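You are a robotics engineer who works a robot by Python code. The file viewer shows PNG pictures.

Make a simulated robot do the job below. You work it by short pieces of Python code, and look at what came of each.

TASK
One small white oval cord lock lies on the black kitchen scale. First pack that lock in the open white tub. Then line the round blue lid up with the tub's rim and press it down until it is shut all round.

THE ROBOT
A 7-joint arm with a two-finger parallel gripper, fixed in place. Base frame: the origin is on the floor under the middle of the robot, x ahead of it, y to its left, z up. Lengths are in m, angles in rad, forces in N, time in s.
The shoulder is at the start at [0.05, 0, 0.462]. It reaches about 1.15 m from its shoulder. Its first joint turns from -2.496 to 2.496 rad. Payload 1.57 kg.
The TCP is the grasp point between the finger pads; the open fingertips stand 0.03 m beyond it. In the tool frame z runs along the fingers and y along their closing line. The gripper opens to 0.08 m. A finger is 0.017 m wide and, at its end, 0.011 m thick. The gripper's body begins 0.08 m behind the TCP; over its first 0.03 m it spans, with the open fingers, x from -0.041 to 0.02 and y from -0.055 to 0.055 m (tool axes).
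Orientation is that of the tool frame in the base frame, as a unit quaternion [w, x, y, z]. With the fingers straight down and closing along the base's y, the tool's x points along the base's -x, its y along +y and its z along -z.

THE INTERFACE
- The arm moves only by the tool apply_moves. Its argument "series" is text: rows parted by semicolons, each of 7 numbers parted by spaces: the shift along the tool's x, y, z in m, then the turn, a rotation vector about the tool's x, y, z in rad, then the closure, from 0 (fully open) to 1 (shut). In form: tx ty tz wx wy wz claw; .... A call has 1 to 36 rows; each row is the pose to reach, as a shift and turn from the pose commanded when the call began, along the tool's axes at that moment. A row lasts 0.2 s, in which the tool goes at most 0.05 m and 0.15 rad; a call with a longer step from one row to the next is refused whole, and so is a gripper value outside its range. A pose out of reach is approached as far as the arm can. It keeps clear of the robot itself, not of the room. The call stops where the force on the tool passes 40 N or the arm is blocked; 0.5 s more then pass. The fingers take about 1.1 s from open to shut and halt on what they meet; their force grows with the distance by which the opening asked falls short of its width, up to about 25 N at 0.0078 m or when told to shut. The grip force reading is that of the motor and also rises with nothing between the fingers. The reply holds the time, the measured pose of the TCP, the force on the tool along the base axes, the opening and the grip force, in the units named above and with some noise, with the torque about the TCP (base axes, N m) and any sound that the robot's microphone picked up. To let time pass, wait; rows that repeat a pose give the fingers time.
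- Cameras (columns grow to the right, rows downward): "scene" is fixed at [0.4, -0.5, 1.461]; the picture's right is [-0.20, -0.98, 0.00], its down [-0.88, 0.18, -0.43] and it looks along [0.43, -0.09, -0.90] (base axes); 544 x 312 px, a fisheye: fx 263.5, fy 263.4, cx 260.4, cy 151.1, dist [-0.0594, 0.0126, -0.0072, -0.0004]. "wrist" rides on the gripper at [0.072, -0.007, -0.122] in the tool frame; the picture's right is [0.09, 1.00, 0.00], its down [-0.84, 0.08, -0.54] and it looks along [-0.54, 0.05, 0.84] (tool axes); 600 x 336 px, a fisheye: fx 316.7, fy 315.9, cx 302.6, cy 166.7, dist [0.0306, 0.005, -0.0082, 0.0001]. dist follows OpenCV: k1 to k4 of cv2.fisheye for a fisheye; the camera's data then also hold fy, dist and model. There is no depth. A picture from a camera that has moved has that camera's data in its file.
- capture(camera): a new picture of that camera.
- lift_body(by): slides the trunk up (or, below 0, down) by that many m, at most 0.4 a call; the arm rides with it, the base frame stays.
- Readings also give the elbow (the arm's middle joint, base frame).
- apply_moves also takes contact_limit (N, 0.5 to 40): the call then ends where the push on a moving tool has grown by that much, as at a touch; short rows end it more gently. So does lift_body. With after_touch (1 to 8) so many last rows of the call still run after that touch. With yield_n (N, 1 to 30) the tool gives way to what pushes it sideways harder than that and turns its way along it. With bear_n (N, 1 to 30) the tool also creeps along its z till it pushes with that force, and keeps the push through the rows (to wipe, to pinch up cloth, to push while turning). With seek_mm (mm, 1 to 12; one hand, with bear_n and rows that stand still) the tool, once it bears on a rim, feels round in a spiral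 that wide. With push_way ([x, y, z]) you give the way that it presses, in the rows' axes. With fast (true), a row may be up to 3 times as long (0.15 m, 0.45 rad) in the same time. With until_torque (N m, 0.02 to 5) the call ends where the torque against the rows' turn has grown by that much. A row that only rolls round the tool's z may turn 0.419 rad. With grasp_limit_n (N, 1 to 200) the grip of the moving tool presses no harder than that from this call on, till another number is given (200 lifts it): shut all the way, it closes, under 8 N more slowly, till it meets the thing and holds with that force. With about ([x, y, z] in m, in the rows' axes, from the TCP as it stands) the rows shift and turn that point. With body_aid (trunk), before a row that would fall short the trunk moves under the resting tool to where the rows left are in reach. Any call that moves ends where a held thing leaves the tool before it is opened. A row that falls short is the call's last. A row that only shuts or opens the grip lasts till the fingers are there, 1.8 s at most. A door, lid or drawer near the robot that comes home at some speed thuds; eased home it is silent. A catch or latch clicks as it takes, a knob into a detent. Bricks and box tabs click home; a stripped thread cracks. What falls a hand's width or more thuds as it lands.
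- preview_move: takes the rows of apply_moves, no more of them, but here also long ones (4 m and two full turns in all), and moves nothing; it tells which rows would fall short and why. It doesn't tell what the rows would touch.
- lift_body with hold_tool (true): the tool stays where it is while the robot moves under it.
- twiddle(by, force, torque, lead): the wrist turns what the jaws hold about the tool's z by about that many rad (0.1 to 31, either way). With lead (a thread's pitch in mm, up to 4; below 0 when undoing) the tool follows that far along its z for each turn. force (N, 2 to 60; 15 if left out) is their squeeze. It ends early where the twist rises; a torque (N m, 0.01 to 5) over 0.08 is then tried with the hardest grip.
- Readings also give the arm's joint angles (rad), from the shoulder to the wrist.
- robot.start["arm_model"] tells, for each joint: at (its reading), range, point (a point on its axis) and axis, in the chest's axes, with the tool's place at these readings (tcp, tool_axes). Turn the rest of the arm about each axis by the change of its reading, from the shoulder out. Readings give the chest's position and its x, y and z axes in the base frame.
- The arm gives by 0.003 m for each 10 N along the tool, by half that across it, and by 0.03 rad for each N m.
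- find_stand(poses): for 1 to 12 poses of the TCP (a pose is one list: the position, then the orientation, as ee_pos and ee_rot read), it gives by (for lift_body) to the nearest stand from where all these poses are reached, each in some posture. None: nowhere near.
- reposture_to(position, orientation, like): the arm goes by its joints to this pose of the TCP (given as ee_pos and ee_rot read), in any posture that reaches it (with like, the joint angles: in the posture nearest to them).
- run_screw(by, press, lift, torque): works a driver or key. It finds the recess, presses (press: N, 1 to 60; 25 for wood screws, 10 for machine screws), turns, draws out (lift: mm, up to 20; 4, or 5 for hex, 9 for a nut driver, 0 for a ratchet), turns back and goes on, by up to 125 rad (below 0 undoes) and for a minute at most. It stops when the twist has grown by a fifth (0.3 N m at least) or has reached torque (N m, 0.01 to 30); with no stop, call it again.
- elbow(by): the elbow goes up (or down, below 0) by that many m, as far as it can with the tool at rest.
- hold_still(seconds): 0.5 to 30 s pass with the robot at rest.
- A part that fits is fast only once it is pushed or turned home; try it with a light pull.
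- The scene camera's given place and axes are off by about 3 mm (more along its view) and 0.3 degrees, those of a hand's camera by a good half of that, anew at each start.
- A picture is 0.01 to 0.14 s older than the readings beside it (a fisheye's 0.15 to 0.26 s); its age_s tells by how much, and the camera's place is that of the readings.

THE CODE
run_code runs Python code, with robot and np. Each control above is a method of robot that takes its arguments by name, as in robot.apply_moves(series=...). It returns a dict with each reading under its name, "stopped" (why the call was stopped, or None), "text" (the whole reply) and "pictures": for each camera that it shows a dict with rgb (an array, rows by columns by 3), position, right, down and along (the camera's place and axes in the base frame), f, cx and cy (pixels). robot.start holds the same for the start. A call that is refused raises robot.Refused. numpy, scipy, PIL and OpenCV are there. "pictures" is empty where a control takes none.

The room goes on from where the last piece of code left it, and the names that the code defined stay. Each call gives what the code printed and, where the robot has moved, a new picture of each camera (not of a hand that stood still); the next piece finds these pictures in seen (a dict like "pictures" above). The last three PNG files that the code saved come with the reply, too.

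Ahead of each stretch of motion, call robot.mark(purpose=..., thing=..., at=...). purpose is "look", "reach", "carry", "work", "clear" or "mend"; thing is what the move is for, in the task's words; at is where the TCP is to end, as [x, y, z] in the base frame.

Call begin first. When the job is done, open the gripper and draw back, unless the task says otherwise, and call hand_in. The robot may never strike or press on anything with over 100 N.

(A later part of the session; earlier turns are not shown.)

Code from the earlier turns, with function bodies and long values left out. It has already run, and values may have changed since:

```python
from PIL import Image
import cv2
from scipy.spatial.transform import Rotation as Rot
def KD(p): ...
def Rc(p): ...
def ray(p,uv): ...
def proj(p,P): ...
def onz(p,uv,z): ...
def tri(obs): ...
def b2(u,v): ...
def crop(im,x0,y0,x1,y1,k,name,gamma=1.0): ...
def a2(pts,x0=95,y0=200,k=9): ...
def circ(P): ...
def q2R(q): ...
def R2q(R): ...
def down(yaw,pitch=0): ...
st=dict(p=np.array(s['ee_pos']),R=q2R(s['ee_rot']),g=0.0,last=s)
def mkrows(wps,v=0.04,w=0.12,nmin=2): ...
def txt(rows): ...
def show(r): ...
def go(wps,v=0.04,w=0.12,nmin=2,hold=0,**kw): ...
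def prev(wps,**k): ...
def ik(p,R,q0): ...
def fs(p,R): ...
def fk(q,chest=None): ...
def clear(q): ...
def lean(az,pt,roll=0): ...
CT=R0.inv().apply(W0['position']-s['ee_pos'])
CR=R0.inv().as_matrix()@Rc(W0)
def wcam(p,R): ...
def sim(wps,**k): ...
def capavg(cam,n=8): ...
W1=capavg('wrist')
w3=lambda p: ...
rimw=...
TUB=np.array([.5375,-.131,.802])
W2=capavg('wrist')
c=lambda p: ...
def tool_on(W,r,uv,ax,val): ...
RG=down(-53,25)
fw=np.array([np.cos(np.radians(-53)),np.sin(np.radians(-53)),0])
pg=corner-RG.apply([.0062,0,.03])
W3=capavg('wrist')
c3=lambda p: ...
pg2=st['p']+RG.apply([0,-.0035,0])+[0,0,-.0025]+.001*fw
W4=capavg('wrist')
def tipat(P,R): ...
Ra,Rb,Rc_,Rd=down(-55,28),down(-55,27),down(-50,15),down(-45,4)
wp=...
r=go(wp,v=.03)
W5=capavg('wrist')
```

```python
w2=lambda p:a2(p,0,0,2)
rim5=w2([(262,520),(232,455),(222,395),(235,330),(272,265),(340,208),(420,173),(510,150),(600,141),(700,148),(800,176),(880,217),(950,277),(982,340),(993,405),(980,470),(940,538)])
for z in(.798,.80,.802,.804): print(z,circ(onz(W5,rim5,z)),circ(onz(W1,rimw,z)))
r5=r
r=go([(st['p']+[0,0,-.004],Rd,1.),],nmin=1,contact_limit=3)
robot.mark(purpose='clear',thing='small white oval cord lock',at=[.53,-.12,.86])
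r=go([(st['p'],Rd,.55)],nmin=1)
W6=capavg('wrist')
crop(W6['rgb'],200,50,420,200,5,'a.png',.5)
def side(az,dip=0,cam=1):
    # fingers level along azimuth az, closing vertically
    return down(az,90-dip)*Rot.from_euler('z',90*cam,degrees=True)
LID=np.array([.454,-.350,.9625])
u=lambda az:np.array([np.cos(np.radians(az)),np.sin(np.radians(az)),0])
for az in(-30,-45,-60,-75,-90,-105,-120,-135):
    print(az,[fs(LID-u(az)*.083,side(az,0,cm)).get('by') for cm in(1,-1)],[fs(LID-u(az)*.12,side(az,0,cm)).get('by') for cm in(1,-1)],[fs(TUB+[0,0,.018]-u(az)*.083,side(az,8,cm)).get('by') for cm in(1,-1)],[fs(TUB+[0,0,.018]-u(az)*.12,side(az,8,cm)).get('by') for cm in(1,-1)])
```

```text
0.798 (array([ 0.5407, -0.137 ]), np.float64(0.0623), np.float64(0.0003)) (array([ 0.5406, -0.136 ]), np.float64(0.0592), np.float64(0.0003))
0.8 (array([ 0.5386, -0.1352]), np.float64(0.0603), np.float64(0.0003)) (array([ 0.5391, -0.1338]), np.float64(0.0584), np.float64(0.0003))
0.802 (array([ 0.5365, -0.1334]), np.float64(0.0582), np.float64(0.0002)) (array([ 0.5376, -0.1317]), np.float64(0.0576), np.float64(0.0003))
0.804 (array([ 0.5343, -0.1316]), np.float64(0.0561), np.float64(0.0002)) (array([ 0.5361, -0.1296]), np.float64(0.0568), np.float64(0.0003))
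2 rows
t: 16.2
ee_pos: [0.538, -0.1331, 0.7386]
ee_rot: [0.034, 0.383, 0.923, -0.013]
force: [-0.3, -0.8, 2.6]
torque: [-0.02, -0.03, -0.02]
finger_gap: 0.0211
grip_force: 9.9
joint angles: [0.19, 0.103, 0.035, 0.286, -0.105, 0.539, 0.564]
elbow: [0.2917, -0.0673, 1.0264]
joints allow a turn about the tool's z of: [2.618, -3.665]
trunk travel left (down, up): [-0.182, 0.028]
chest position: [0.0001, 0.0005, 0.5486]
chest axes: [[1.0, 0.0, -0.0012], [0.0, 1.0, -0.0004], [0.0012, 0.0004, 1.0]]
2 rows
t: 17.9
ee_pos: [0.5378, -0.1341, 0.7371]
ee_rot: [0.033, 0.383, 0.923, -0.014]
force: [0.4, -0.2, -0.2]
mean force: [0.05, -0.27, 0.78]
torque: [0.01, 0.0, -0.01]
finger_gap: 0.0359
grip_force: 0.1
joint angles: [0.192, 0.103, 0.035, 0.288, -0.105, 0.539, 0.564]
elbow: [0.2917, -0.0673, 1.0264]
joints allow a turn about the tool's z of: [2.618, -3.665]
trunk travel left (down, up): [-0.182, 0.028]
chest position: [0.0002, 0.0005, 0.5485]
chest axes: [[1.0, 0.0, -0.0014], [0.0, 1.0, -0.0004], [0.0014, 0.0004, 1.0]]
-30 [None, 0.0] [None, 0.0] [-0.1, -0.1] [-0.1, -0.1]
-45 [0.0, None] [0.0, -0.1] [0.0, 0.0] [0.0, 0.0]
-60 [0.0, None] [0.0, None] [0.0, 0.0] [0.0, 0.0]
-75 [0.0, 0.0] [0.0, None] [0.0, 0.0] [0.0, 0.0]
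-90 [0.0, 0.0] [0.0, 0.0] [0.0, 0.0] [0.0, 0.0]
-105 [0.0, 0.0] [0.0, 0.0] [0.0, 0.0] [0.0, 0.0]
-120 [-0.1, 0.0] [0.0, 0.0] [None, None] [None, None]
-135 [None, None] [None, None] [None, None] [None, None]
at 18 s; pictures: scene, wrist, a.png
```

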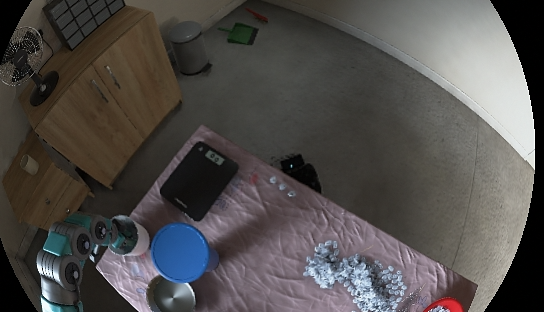

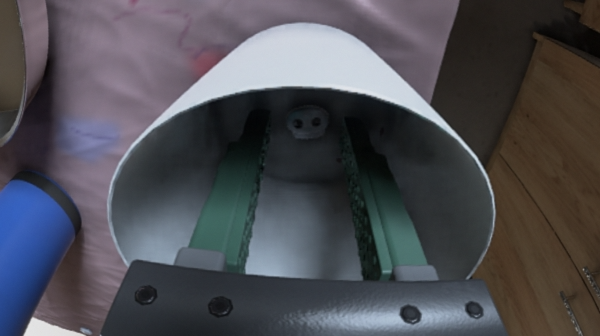

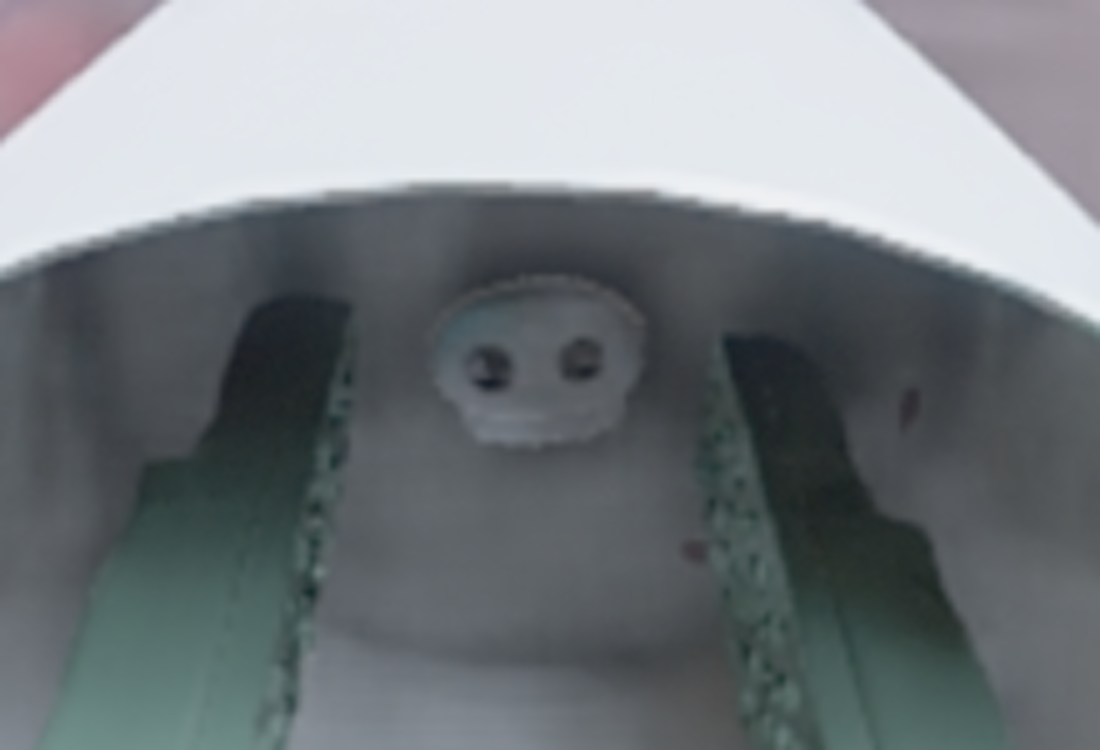

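```python
TUB=np.array([.536,-.133,.8025])
def plan(az,cm,az2):
    return [(tipat([.538,-.133,.825],down(-50,15)),down(-50,15),.55),
      (np.array([.52,-.17,.925]),lean((az-50)/2,52,cm*42),.55),
      (LID-u(az)*.12,side(az,0,cm),.55),(LID-u(az)*.083,side(az,0,cm),.55),(LID-u(az)*.083+[0,0,.03],side(az,0,cm),.55),
      (TUB-u(az2)*.083+[-.02,-.05,.15],side(az2,5,cm),.55),(TUB-u(az2)*.083+[0,0,.018],side(az2,8,cm),.55),(TUB-u(az2)*.11+[0,0,.018],side(az2,8,cm),.55)]
for az,az2 in[(-90,-90),(-90,-75),(-75,-75),(-80,-60),(-100,-90)]:
  for cm in(1,-1):
    print(az,az2,cm,end=' ');prev(plan(az,cm,az2))
sim(plan(-90,-1,-80))
```

```text
-90 -90 1 36 would fall short: row 34, 35, 36 (row 34: joint 3, 7 at its end (1 is at the shoulder); short by 0.036 m and 0.017 rad; another posture of the arm reaches the last pose; with body_aid the robot looks for a place from which the rows are in reach)
-90 -90 -1 34 every row is in reach
-90 -75 1 36 would fall short: row 34, 35, 36 (row 34: joint 3, 7 at its end (1 is at the shoulder); short by 0.02 m and 0.0 rad; another posture of the arm reaches the last pose; with body_aid the robot looks for a place from which the rows are in reach)
-90 -75 -1 33 every row is in reach
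-75 -75 1 36 would fall short: row 21, 22, 23, 24, 25, 26, 27, 28, 29, 30, 31, 32, 33, 34, 35, 36 (row 21: the arm would meet the robot's body; short by 0.013 m and 0.105 rad; another posture of the arm reaches the last pose; with body_aid the robot looks for a place from which the rows are in reach)
-75 -75 -1 34 every row is in reach
-80 -60 1 36 would fall short: row 29, 30, 31, 32, 33, 34, 35, 36 (row 29: the arm would meet the robot's body; short by 0.033 m and 0.087 rad; another posture of the arm reaches the last pose; with body_aid the robot looks for a place from which the rows are in reach)
-80 -60 -1 34 every row is in reach
-100 -90 1 36 would fall short: row 34, 35, 36 (row 34: joint 3, 7 at its end (1 is at the shoulder); short by 0.036 m and 0.017 rad; another posture of the arm reaches the last pose; with body_aid the robot looks for a place from which the rows are in reach)
-100 -90 -1 34 every row is in reach
[ 0.539 -0.132  0.751] [ 0.19  0.1   0.03  0.28 -0.1   0.55  0.58] 0.0 (0.177, 0.194, 0.0) cam [ 0.478 -0.078  0.868]
[ 0.538 -0.131  0.783] [ 0.19  0.1   0.02  0.26 -0.11  0.57  0.61] 0.0 (0.18, 0.195, 0.0) cam [ 0.475 -0.071  0.897]
[ 0.536 -0.13   0.822] [ 0.18  0.1   0.    0.23 -0.12  0.6   0.64] 0.0 (0.181, 0.195, 0.019) cam [ 0.471 -0.064  0.93 ]
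[ 0.536 -0.13   0.85 ] [ 0.18  0.09 -0.01  0.21 -0.14  0.61  0.65] 0.0 (0.181, 0.195, 0.047) cam [ 0.467 -0.058  0.953]
[ 0.535 -0.131  0.866] [ 0.18  0.09 -0.02  0.21 -0.17  0.6   0.65] 0.0 (0.18, 0.193, 0.063) cam [ 0.464 -0.054  0.962]
[ 0.535 -0.135  0.879] [ 0.18  0.08 -0.04  0.22 -0.2   0.59  0.63] 0.0 (0.176, 0.19, 0.076) cam [ 0.459 -0.051  0.966]
[ 0.534 -0.14   0.89 ] [ 0.17  0.07 -0.07  0.23 -0.25  0.57  0.59] 0.0 (0.168, 0.184, 0.087) cam [ 0.454 -0.051  0.967]
[ 0.532 -0.147  0.9  ] [ 0.17  0.05 -0.09  0.25 -0.3   0.54  0.55] 0.0 (0.159, 0.178, 0.097) cam [ 0.448 -0.052  0.965]
[ 0.53  -0.154  0.908] [ 0.17  0.04 -0.12  0.27 -0.36  0.51  0.51] 0.0 (0.15, 0.171, 0.105) cam [ 0.442 -0.056  0.963]
[ 0.527 -0.16   0.915] [ 0.16  0.03 -0.14  0.29 -0.41  0.49  0.46] 0.0 (0.141, 0.163, 0.112) cam [ 0.436 -0.061  0.961]
[ 0.523 -0.166  0.921] [ 0.16  0.03 -0.16  0.3  -0.45  0.48  0.42] 0.0 (0.133, 0.156, 0.118) cam [ 0.431 -0.065  0.961]
[ 0.519 -0.171  0.927] [ 0.16  0.03 -0.17  0.3  -0.49  0.48  0.37] 0.0 (0.127, 0.15, 0.124) cam [ 0.427 -0.069  0.964]
[ 0.514 -0.176  0.932] [ 0.16  0.03 -0.19  0.3  -0.53  0.49  0.32] 0.0 (0.12, 0.144, 0.129) cam [ 0.424 -0.071  0.968]
[ 0.508 -0.18   0.938] [ 0.16  0.03 -0.21  0.3  -0.58  0.5   0.27] 0.0 (0.115, 0.139, 0.135) cam [ 0.422 -0.072  0.971]
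[ 0.503 -0.185  0.943] [ 0.16  0.04 -0.23  0.31 -0.63  0.5   0.21] 0.0 (0.109, 0.133, 0.14) cam [ 0.42  -0.072  0.973]
[ 0.497 -0.19   0.948] [ 0.17  0.04 -0.26  0.32 -0.69  0.5   0.17] 0.0 (0.102, 0.126, 0.145) cam [ 0.418 -0.074  0.974]
[ 0.491 -0.195  0.953] [ 0.17  0.04 -0.29  0.34 -0.74  0.5   0.13] 0.0 (0.095, 0.119, 0.151) cam [ 0.415 -0.076  0.974]
[ 0.484 -0.201  0.956] [ 0.17  0.03 -0.31  0.36 -0.79  0.49  0.11] 0.0 (0.088, 0.112, 0.156) cam [ 0.41  -0.08   0.972]
[ 0.476 -0.209  0.959] [ 0.17  0.03 -0.33  0.38 -0.83  0.47  0.1 ] 0.0 (0.079, 0.104, 0.16) cam [ 0.404 -0.086  0.971]
[ 0.467 -0.217  0.961] [ 0.17  0.02 -0.35  0.4  -0.86  0.46  0.1 ] 0.0 (0.07, 0.094, 0.161) cam [ 0.396 -0.094  0.969]
[ 0.457 -0.227  0.962] [ 0.18  0.01 -0.35  0.41 -0.88  0.45  0.11] 0.0 (0.059, 0.084, 0.161) cam [ 0.386 -0.103  0.968]
[ 0.453 -0.257  0.962] [ 0.23  0.01 -0.34  0.42 -0.92  0.42  0.13] 0.0 (0.029, 0.054, 0.161) cam [ 0.382 -0.134  0.968]
[ 0.454 -0.267  0.988] [ 0.28  0.01 -0.32  0.4  -0.95  0.42  0.06] 0.0 (0.03, 0.057, 0.186) cam [ 0.383 -0.144  0.994]
[ 0.457 -0.258  0.991] [ 0.26  0.01 -0.32  0.4  -0.94  0.43  0.04] 0.0 (0.038, 0.066, 0.19) cam [ 0.384 -0.135  0.998]
[ 0.466 -0.227  0.986] [ 0.19  0.01 -0.33  0.4  -0.9   0.44  0.03] 0.0 (0.063, 0.091, 0.185) cam [ 0.389 -0.107  0.994]
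[ 0.478 -0.184  0.978] [ 0.11  0.01 -0.34  0.39 -0.85  0.46  0.02] 0.0 (0.105, 0.131, 0.175) cam [ 0.396 -0.068  0.989]
[ 0.491 -0.14   0.967] [ 0.03  0.02 -0.35  0.38 -0.81  0.48  0.01] 0.0 (0.149, 0.174, 0.164) cam [ 0.403 -0.028  0.981]
[ 0.5   -0.106  0.955] [-0.02  0.03 -0.36  0.37 -0.77  0.49  0.01] 0.0 (0.184, 0.208, 0.152) cam [0.409 0.002 0.972]
[ 0.506 -0.09   0.934] [-0.06  0.04 -0.37  0.37 -0.74  0.5   0.05] 0.0 (0.202, 0.226, 0.131) cam [0.415 0.018 0.952]
[ 0.512 -0.08   0.893] [-0.09  0.05 -0.39  0.39 -0.69  0.49  0.13] 0.0 (0.218, 0.236, 0.09) cam [0.421 0.028 0.913]
[ 0.517 -0.071  0.849] [-0.12  0.07 -0.41  0.4  -0.64  0.49  0.22] 0.0 (0.24, 0.247, 0.046) cam [0.426 0.037 0.871]
[ 0.521 -0.057  0.822] [-0.15  0.08 -0.42  0.4  -0.6   0.49  0.26] 0.0 (0.264, 0.261, 0.026) cam [0.43  0.051 0.845]
[ 0.519 -0.036  0.82 ] [-0.17  0.09 -0.42  0.39 -0.59  0.51  0.26] 0.0 (0.283, 0.28, 0.042) cam [0.429 0.071 0.843]
[ 0.517 -0.025  0.82 ] [-0.19  0.09 -0.43  0.39 -0.58  0.52  0.26] 0.0 (0.293, 0.291, 0.053) cam [0.426 0.083 0.843]
at 18 s; pictures: scene, wrist
```

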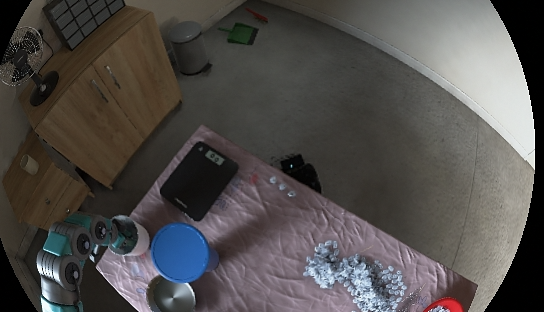

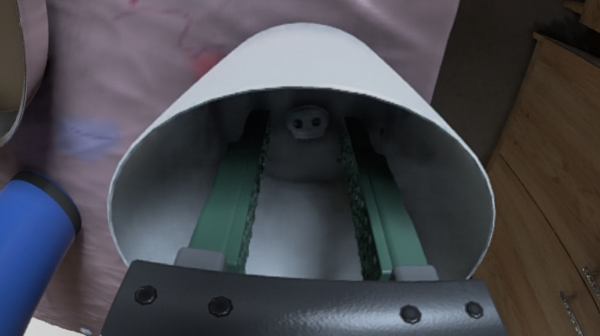

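```python
AZ=-80;RS=side(AZ,0,-1)
wp=[(tipat([.538,-.133,.825],down(-50,15)),down(-50,15),.55),(np.array([.51,-.165,.925]),lean(-65,52,-42),.55),(LID-u(AZ)*.118,RS,.55)]
robot.mark(purpose='reach',thing='round blue lid',at=(LID-u(AZ)*.083).tolist())
r=go(wp,w=.135)
W7=capavg('wrist');S7=capavg('scene');r7=r
crop(W7['rgb'],150,40,470,300,4,'a.png',.8)
crop(S7['rgb'],80,200,235,312,8,'b.png',.7)
```

```text
21 rows
t: 23.1
ee_pos: [0.4321, -0.2346, 0.9612]
ee_rot: [0.063, -0.061, 0.705, -0.704]
force: [0.4, -0.1, -0.8]
torque: [0.02, 0.02, 0.0]
finger_gap: 0.0359
grip_force: 0.1
joint angles: [0.264, -0.065, -0.487, 0.471, -0.611, 0.291, -0.017]
elbow: [0.197, 0.1592, 0.9626]
joints allow a turn about the tool's z of: [3.316, -1.396]
trunk travel left (down, up): [-0.182, 0.028]
chest position: [0.0002, 0.0015, 0.5473]
chest axes: [[1.0, 0.0, -0.0005], [0.0, 1.0, -0.0014], [0.0005, 0.0014, 1.0]]
at 23 s; pictures: scene, wrist, a.png, b.png
```

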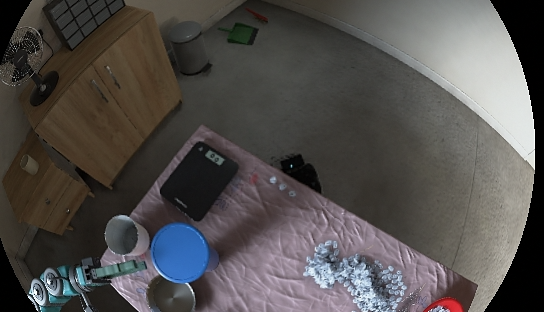

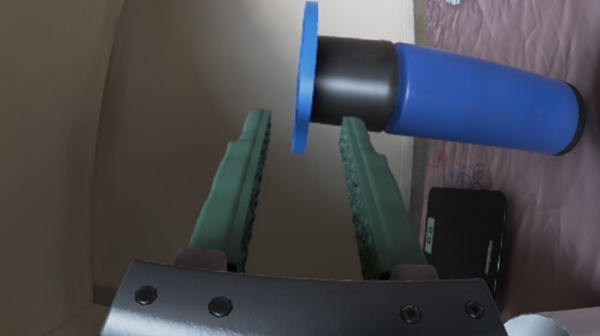

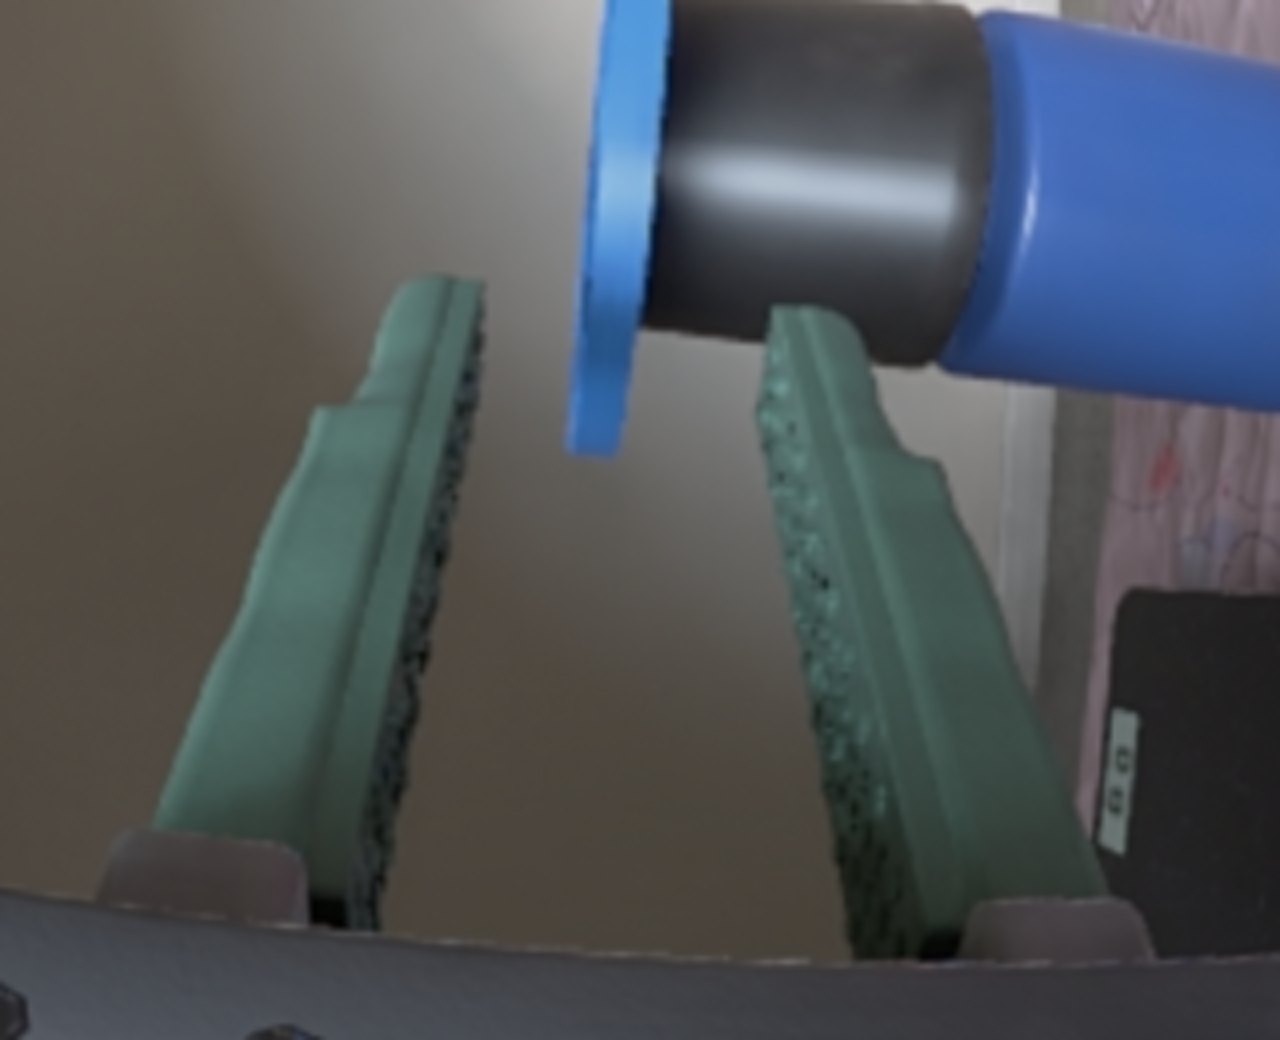

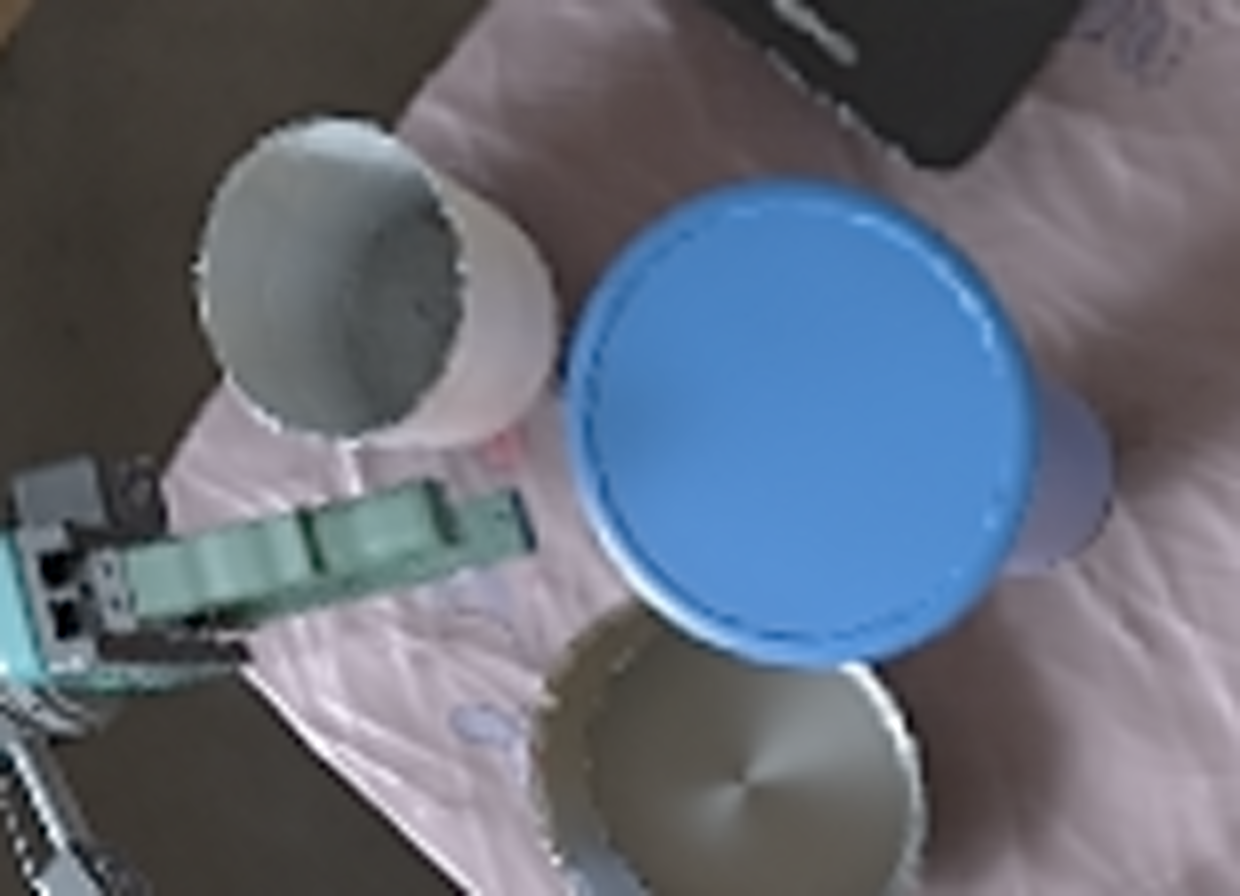

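```python
from scipy.ndimage import map_coordinates
def blue(im): return (im[...,2]-im[...,0])
def overlay(cam,curves,box,k,name,gamma=.8,rad=1):
    x0,y0,x1,y1=box;a=np.clip(cam['rgb'][y0:y1,x0:x1]/255.,0,1)**gamma
    a=(np.clip(cv2.resize(a,None,fx=k,fy=k,interpolation=cv2.INTER_CUBIC),0,1)*255).astype(np.uint8).copy()
    for P,col in curves:
        for uv in proj(cam,P).reshape(-1,2): cv2.circle(a,tuple(int(round(x)) for x in (uv-[x0,y0]+.5)*k-.5),rad,col,-1)
    Image.fromarray(a).save(name)
def ring(c,r,n=120,R=None):
    t=np.linspace(0,2*np.pi,n,endpoint=False);P=np.c_[r*np.cos(t),r*np.sin(t),0*t]
    return np.array(c)+(P if R is None else R.apply(P))
def lid_edge(S,c,r,n=72):
    B=blue(S['rgb']);uc=proj(S,c);out=[]
    for uv in proj(S,ring(c,r,n)):
        d=(uv-uc)/np.linalg.norm(uv-uc);t=np.linspace(-3,3,61);pts=uv+t[:,None]*d
        v=map_coordinates(B,pts.T[::-1],order=1);th=(v[:15].mean()+v[-8:].mean())/2
        i=np.where(v>th)[0]
        out.append(pts[i[-1]] if len(i) else uv)
    return np.array(out)
e=lid_edge(S7,LID,.062)
for z in(.959,.962,.965): print(z,circ(onz(S7,e,z)))
def T(r,P): return np.array(r['ee_pos'])+q2R(r['ee_rot']).apply(P)
fing=[[x,y,z] for y in(-.018,.018) for x,z in[(.0062,.03),(-.0062,.03),(.0085,0),(-.0085,0),(.0085,-.03),(-.0085,-.03)]]
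overlay(S7,[(T(r,fing),(255,0,0)),(ring(LID,.0615),(255,255,0)),(ring(TUB,.0577),(255,0,0))],(90,205,220,295),10,'a.png',rad=2)
overlay(W7,[(ring(LID+[0,0,.0045],.0615),(255,255,0)),(ring(LID-[0,0,.0045],.0615),(255,0,0)),(T(r,fing),(255,0,0))],(250,0,380,170),7,'b.png')
```

```text
0.959 (array([ 0.4547, -0.3484]), np.float64(0.0618), np.float64(0.0005))
0.962 (array([ 0.4544, -0.3493]), np.float64(0.0615), np.float64(0.0005))
0.965 (array([ 0.454 , -0.3502]), np.float64(0.0611), np.float64(0.0005))
at 23 s; pictures: a.png, b.png
```

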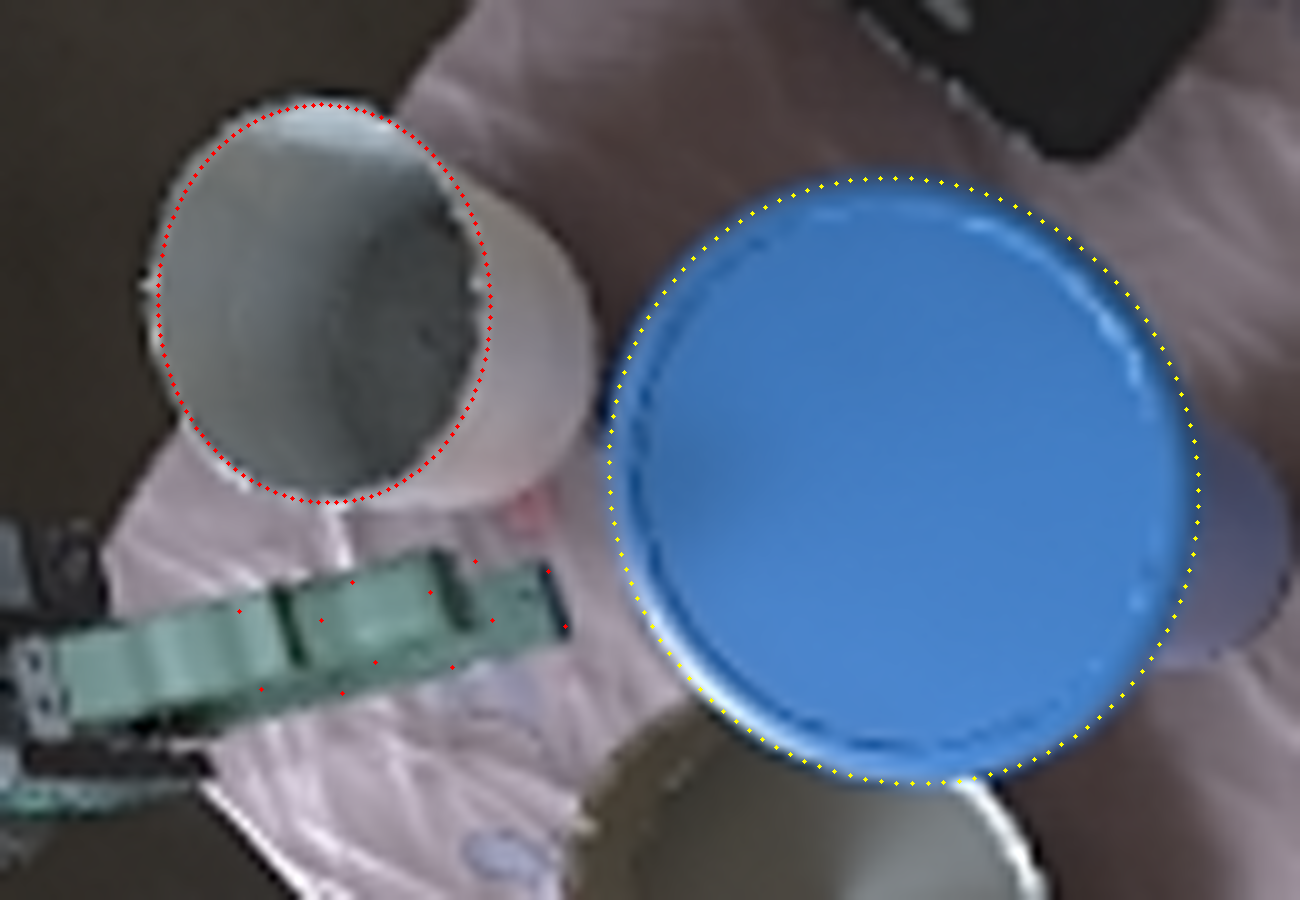

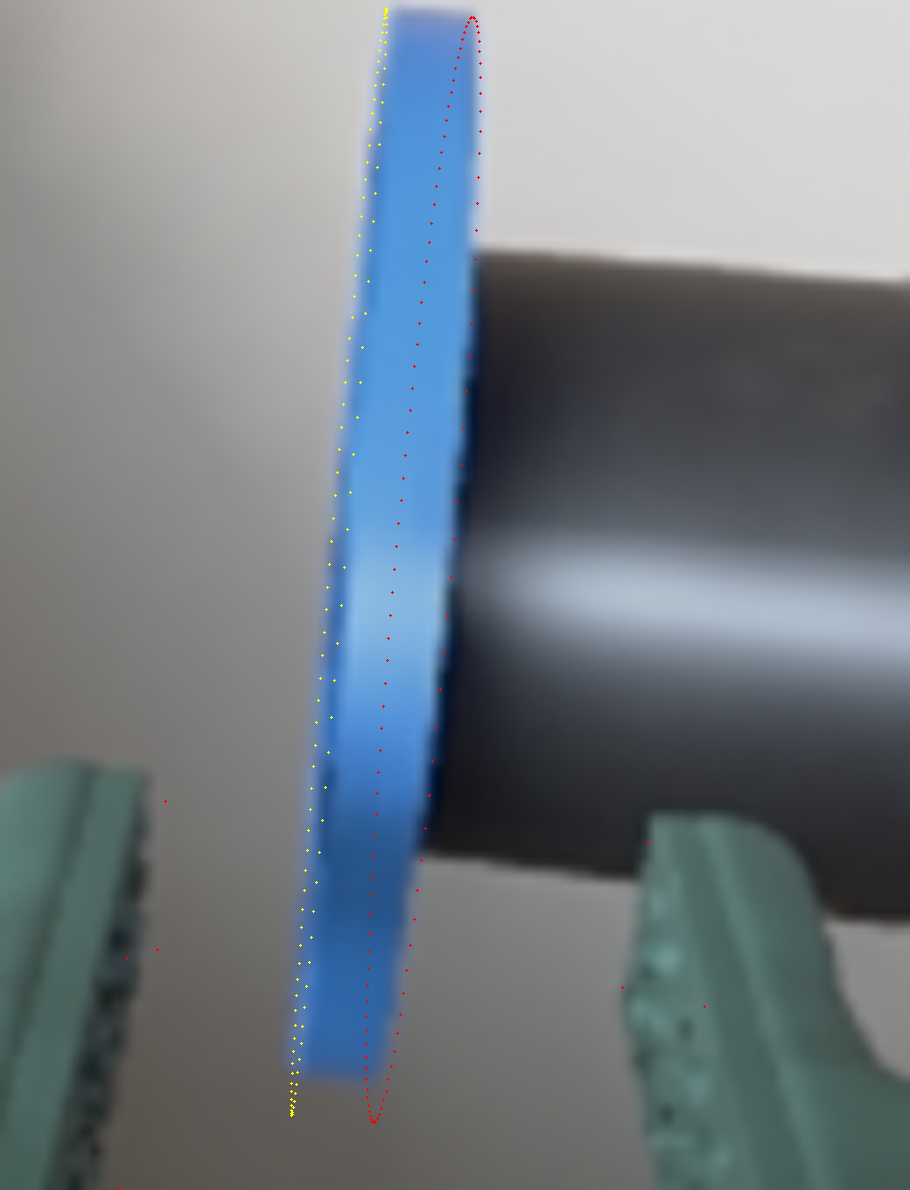

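```python
cc=robot.capture(camera='wrist');print(cc['text'],list(cc))
def pose(W):
    R=Rot.from_matrix(Rc(W)@np.linalg.inv(CR));return dict(ee_pos=W['position']-R.apply(CT),ee_rot=R2q(R))
print(CT)
for W in(W1,W2,W3,W4,W5,W6,W7):print(pose(W)['ee_pos'],np.round(pose(W)['ee_rot'],4))
print(st['p'],np.round(R2q(st['R']),4))
p7=pose(W7);o=lambda p:a2(p,250,0,7)
print(tool_on(W7,p7,o((148,772)),2,.03),tool_on(W7,p7,o((651,815)),2,.03),tool_on(W7,p7,o((624,995)),2,.03))
for uv in[(432,10),(340,1080)]:
    d=ray(W7,o(uv));uu=d[:2]/np.linalg.norm(d[:2]);v=LID[:2]-W7['position'][:2];print(uu,uu[0]*v[1]-uu[1]*v[0])
for uv in[(392,10),(477,14),(297,1076),(386,1082),(450,600),(345,590),(329,590)]:
    d=ray(W7,o(uv));h=np.linalg.norm(d[:2]);v=LID[:2]-W7['position'][:2];uu=d[:2]/h
    off=uu[0]*v[1]-uu[1]*v[0];L=v@uu-(np.sqrt(.0605**2-off**2) if abs(off)<.05 else 0);print(uv,W7['position'][2]+d[2]/h*L)
fing=[[x,y,z] for y in(-.018,.018) for x,z in[(.0085,.03),(-.0085,.03),(.0085,0),(-.0085,0),(.0085,-.03),(-.0085,-.03)]]
overlay(S7,[(T(p7,fing),(255,0,0))],(105,250,165,290),20,'a.png',rad=3)
```

```text
taken ['stopped', 'text', 'taken', 'pictures']
[ 0.0708 -0.0058 -0.1235]
[ 0.4952 -0.0907  0.8933] [ 0.2787  0.4866  0.8107 -0.1682]
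[ 0.6652 -0.3235  0.7841] [ 0.2081  0.4867  0.8399 -0.1203]
[ 0.6737 -0.3444  0.7503] [ 0.1908  0.4354  0.8743 -0.0979]
[ 0.6726 -0.3494  0.748 ] [ 0.194   0.4348  0.8739 -0.098 ]
[ 0.537  -0.1356  0.7398] [ 0.0321  0.3824  0.9233 -0.0136]
[ 0.5357 -0.1324  0.7374] [ 0.0317  0.3827  0.9232 -0.0149]
[ 0.4311 -0.2375  0.9643] [ 0.061  -0.0603  0.7046 -0.7044]
[ 0.4335 -0.2338  0.9625] [ 0.0616 -0.0616  0.7044 -0.7044]
[ 0.0057 -0.0164  0.03  ] [0.0057 0.0217 0.03  ] [-0.0099  0.0219  0.03  ]
[ 0.2216 -0.9751] 0.0617566855483579
[ 0.648  -0.7616] -0.05724741558931973
(392, 10) 0.96634429477753
(477, 14) 0.9575525469750733
(297, 1076) 0.9666683454442121
(386, 1082) 0.956883449700346
(450, 600) 0.9578134161395299
(345, 590) 0.966708616583893
(329, 590) 0.9680506463223394
at 23 s; pictures: a.png
```

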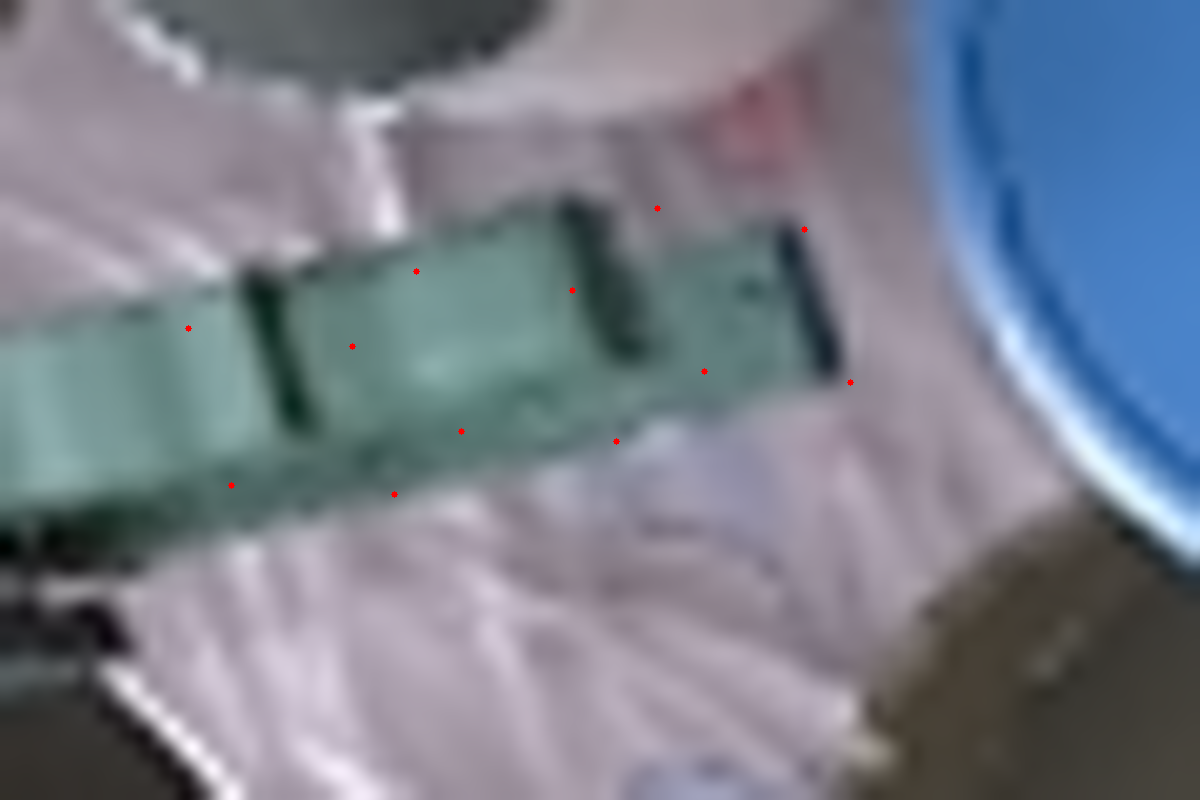

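```python
CT=np.array([.072,-.007,-.122])
for W,pc in[(W1,[.495,-.09,.895]),(W3,pg),(W4,pg2),(W5,tipat([.538,-.131,.712],Rd)),(W6,tipat([.538,-.131,.708],Rd)),(W7,st['p'])]: print(pose(W)['ee_pos']-pc)
LID=np.array([.4537,-.3513,.9622])
tgt=LID-u(AZ)*.083+[0,0,.002]
pc=tgt+np.array([.001,.0015,-.0003])
robot.mark(purpose='reach',thing='round blue lid',at=tgt.tolist())
r=go([(pc,RS,.70)],v=.012)
W8=capavg('wrist');S8=capavg('scene');p8=pose(W8);print(p8,tgt)
print(q2R(p8['ee_rot']).inv().apply(LID-p8['ee_pos']))
crop(W8['rgb'],220,0,420,220,5,'a.png',.8)
crop(S8['rgb'],110,215,230,295,10,'b.png',.7)
```

```text
[ 0.0012 -0.0001  0.0003]
[0.0003 0.0019 0.0005]
[ 0.0014 -0.0003  0.0008]
[-0.0008 -0.0031 -0.0008]
[-0.0021  0.0001  0.0008]
[-0.0015 -0.002   0.0007]
4 rows
t: 24.3
ee_pos: [0.4398, -0.2709, 0.9635]
ee_rot: [0.059, -0.06, 0.706, -0.704]
force: [-0.5, 0.5, 0.4]
torque: [-0.01, 0.01, 0.01]
finger_gap: 0.025
grip_force: 0.0
joint angles: [0.375, -0.058, -0.471, 0.464, -0.642, 0.265, -0.007]
elbow: [0.2144, 0.1365, 0.9646]
joints allow a turn about the tool's z of: [3.316, -3.316]
trunk travel left (down, up): [-0.182, 0.028]
chest position: [0.0003, 0.0014, 0.5473]
chest axes: [[1.0, 0.0, -0.0007], [0.0, 1.0, -0.0012], [0.0007, 0.0012, 1.0]]
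{'ee_pos': array([ 0.4391, -0.2708,  0.9645]), 'ee_rot': [-0.05895434371472201, 0.05867557282726661, -0.7044685306515551, 0.704844416756065]} [ 0.4393 -0.2696  0.9642]
[-0.001   0.0023  0.0818]
at 24 s; pictures: scene, wrist, a.png, b.png
```

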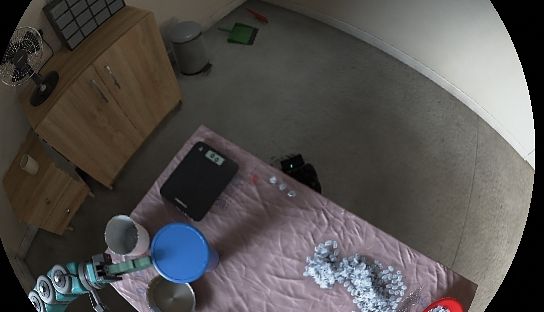

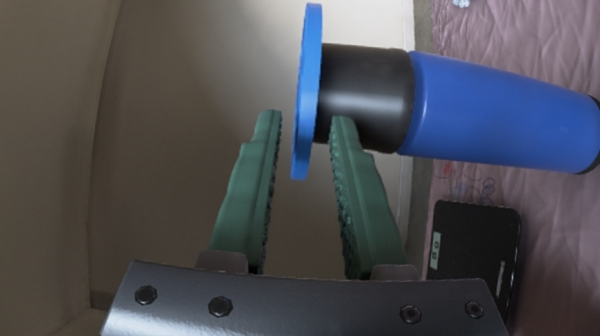

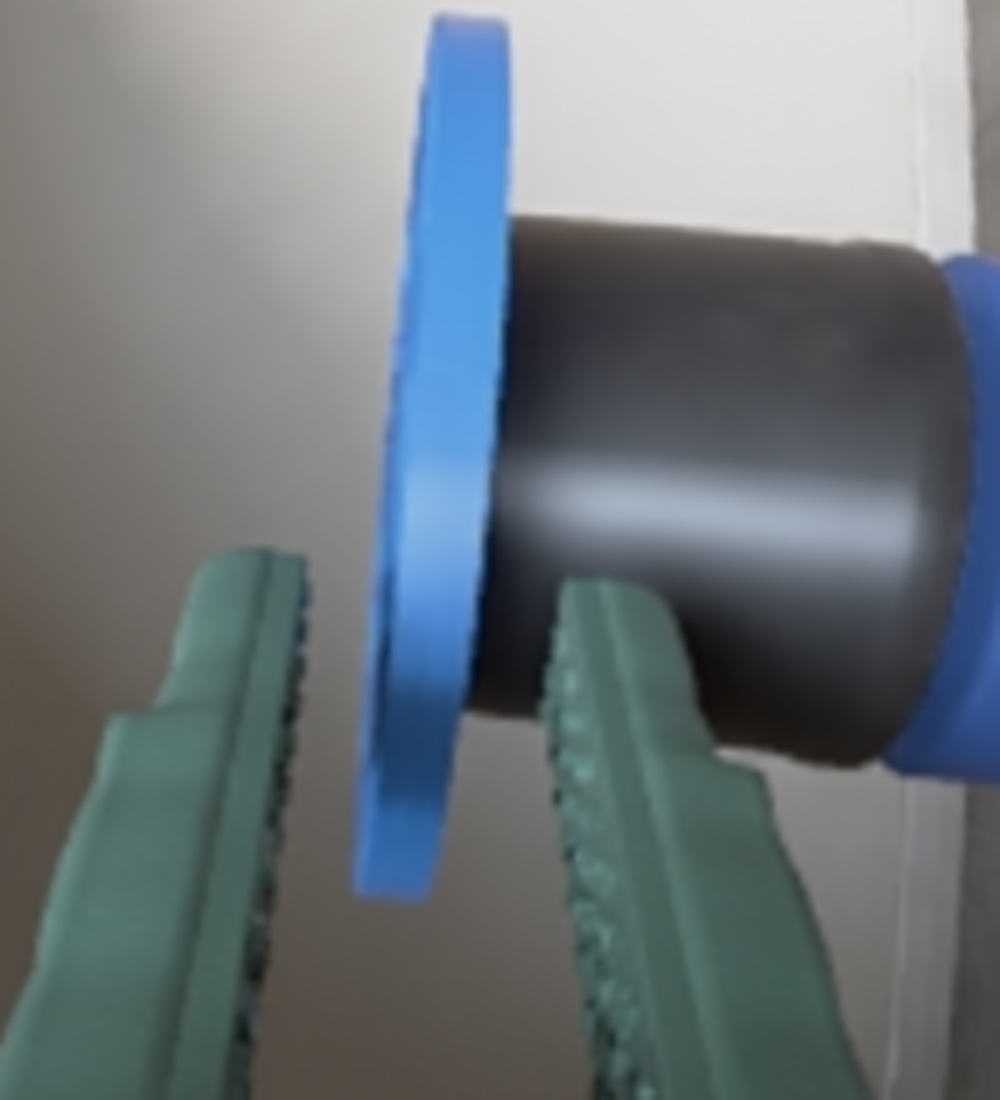

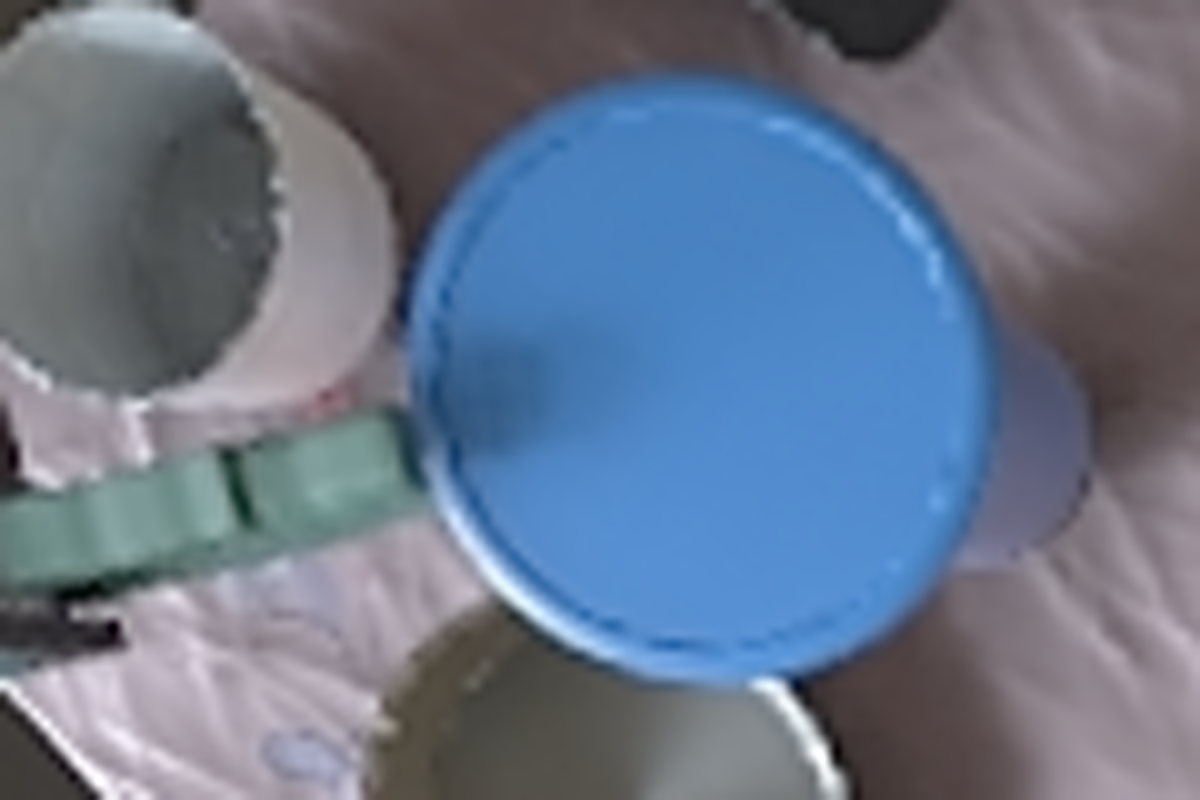

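```python
o8=lambda p:a2(p,220,0,5)
A=[];b=[]
for W,uv,sg in[(W7,o((432,10)),1),(W7,o((340,1080)),-1),(W8,o8((472,15)),1),(W8,o8((392,898)),-1),(W1,a2((188,720),70,190,10),1)]:
    d=ray(W,uv);uu=d[:2]/np.linalg.norm(d[:2]);n=np.array([-uu[1],uu[0]]);A.append([*n,-sg]);b.append(n@W['position'][:2])
A=np.array(A);b=np.array(b)
x=np.linalg.lstsq(A,b,rcond=None)[0];print(x,A@x-b)
for rr in(.059,.06,.061):
    x=np.linalg.lstsq(A[2:4,:2],b[2:4]-A[2:4,2]*rr,rcond=None)[0];print(rr,x,q2R(p8['ee_rot']).inv().apply(np.r_[x,.9622]-p8['ee_pos']))
fing=[[x,y,z] for y in(-.0125,-.0235) for x,z in[(.0085,.03),(-.0085,.03)]]
overlay(S8,[(T(p8,fing),(255,0,0)),(ring(LID+[0,0,.0045],.06),(255,255,0))],(125,240,175,280),20,'a.png',rad=3)
g=S8['rgb'][240:280,125:175]@[.3,.59,.11];Image.fromarray(np.clip(cv2.resize(g,None,fx=20,fy=20,interpolation=cv2.INTER_CUBIC)*1.7,0,255).astype(np.uint8)).save('b.png')
```

```text
[ 0.4554 -0.3583  0.0615] [-0.0002 -0.0001  0.0002  0.0001  0.    ]
0.059 [ 0.4509 -0.3505] [0.0016 0.0023 0.0806]
0.06 [ 0.4526 -0.3537] [0.0004 0.0023 0.084 ]
0.061 [ 0.4544 -0.3569] [-0.0008  0.0023  0.0874]
at 24 s; pictures: a.png, b.png
```

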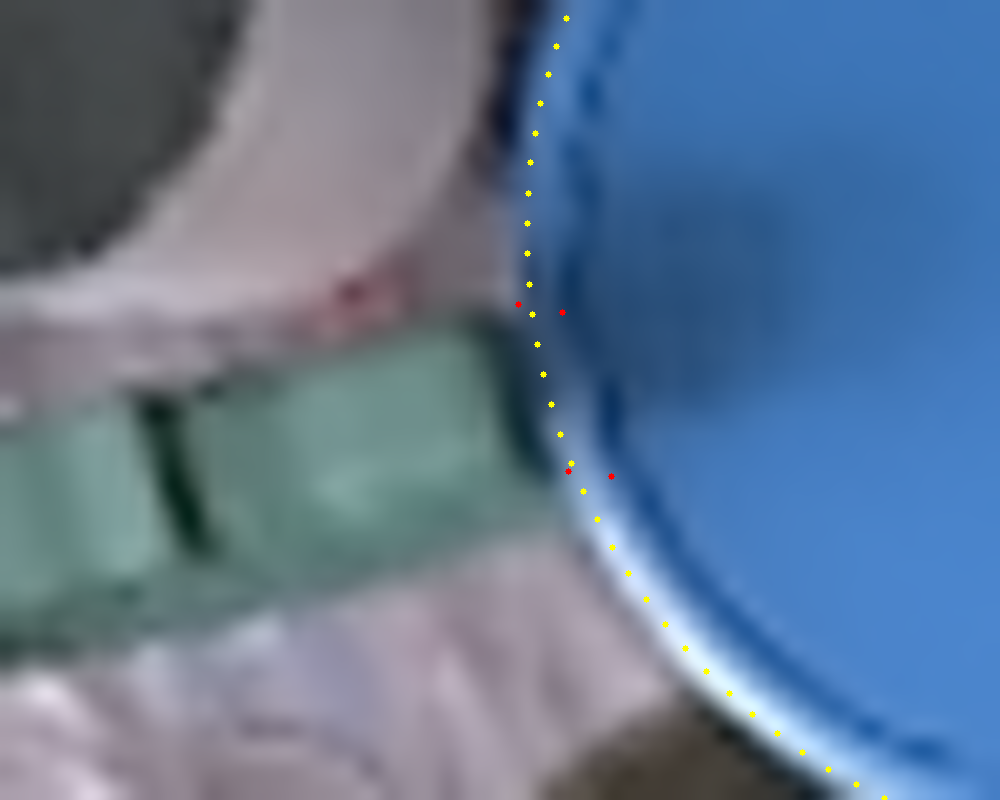

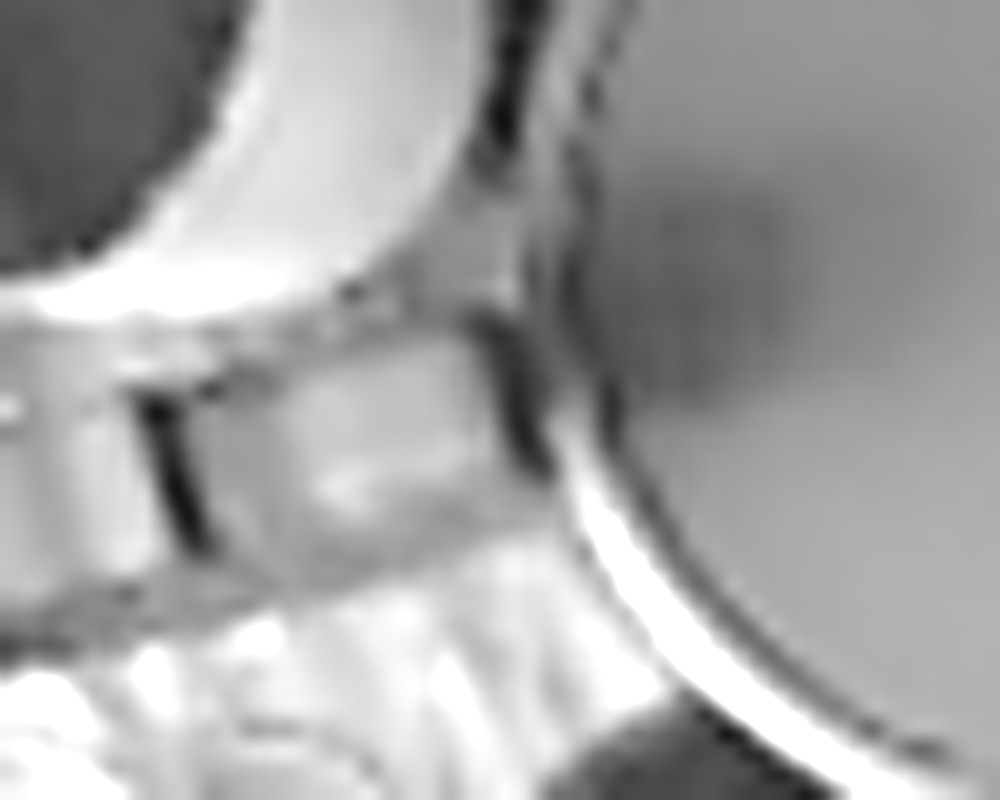

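```python
rows=[[0,.0003,.002,0,0,0,.73],[0,.0005,.004,0,0,0,.77],[0,.0005,.004,0,0,0,1]]
r=robot.apply_moves(series=txt(rows),grasp_limit_n=18);print(r['text'])
st['p']=st['p']+RS.apply([0,.0005,.004]);st['g']=1;st['last']=r
W9=capavg('wrist');S9=capavg('scene');p9=pose(W9);print(p9)
crop(W9['rgb'],220,0,420,220,5,'a.png',.8)
crop(S9['rgb'],110,215,230,295,10,'b.png',.7)
```

```text
t: 25.9
ee_pos: [0.441, -0.2733, 0.9637]
ee_rot: [0.062, -0.062, 0.705, -0.703]
force: [0.4, 0.2, 1.7]
torque: [-0.06, -0.05, 0.01]
finger_gap: 0.0084
grip_force: 17.7
joint angles: [0.384, -0.058, -0.471, 0.466, -0.644, 0.258, -0.003]
elbow: [0.2099, 0.1379, 0.9635]
joints allow a turn about the tool's z of: [3.316, -3.316]
trunk travel left (down, up): [-0.182, 0.028]
chest position: [0.0002, 0.0014, 0.5474]
chest axes: [[1.0, 0.0, -0.0005], [0.0, 1.0, -0.0013], [0.0005, 0.0013, 1.0]]
{'ee_pos': array([ 0.4404, -0.2738,  0.9631]), 'ee_rot': [0.06135021912227994, -0.06160750948159499, 0.7049446590240341, -0.7039131289460452]}
at 26 s; pictures: scene, wrist, a.png, b.png
```

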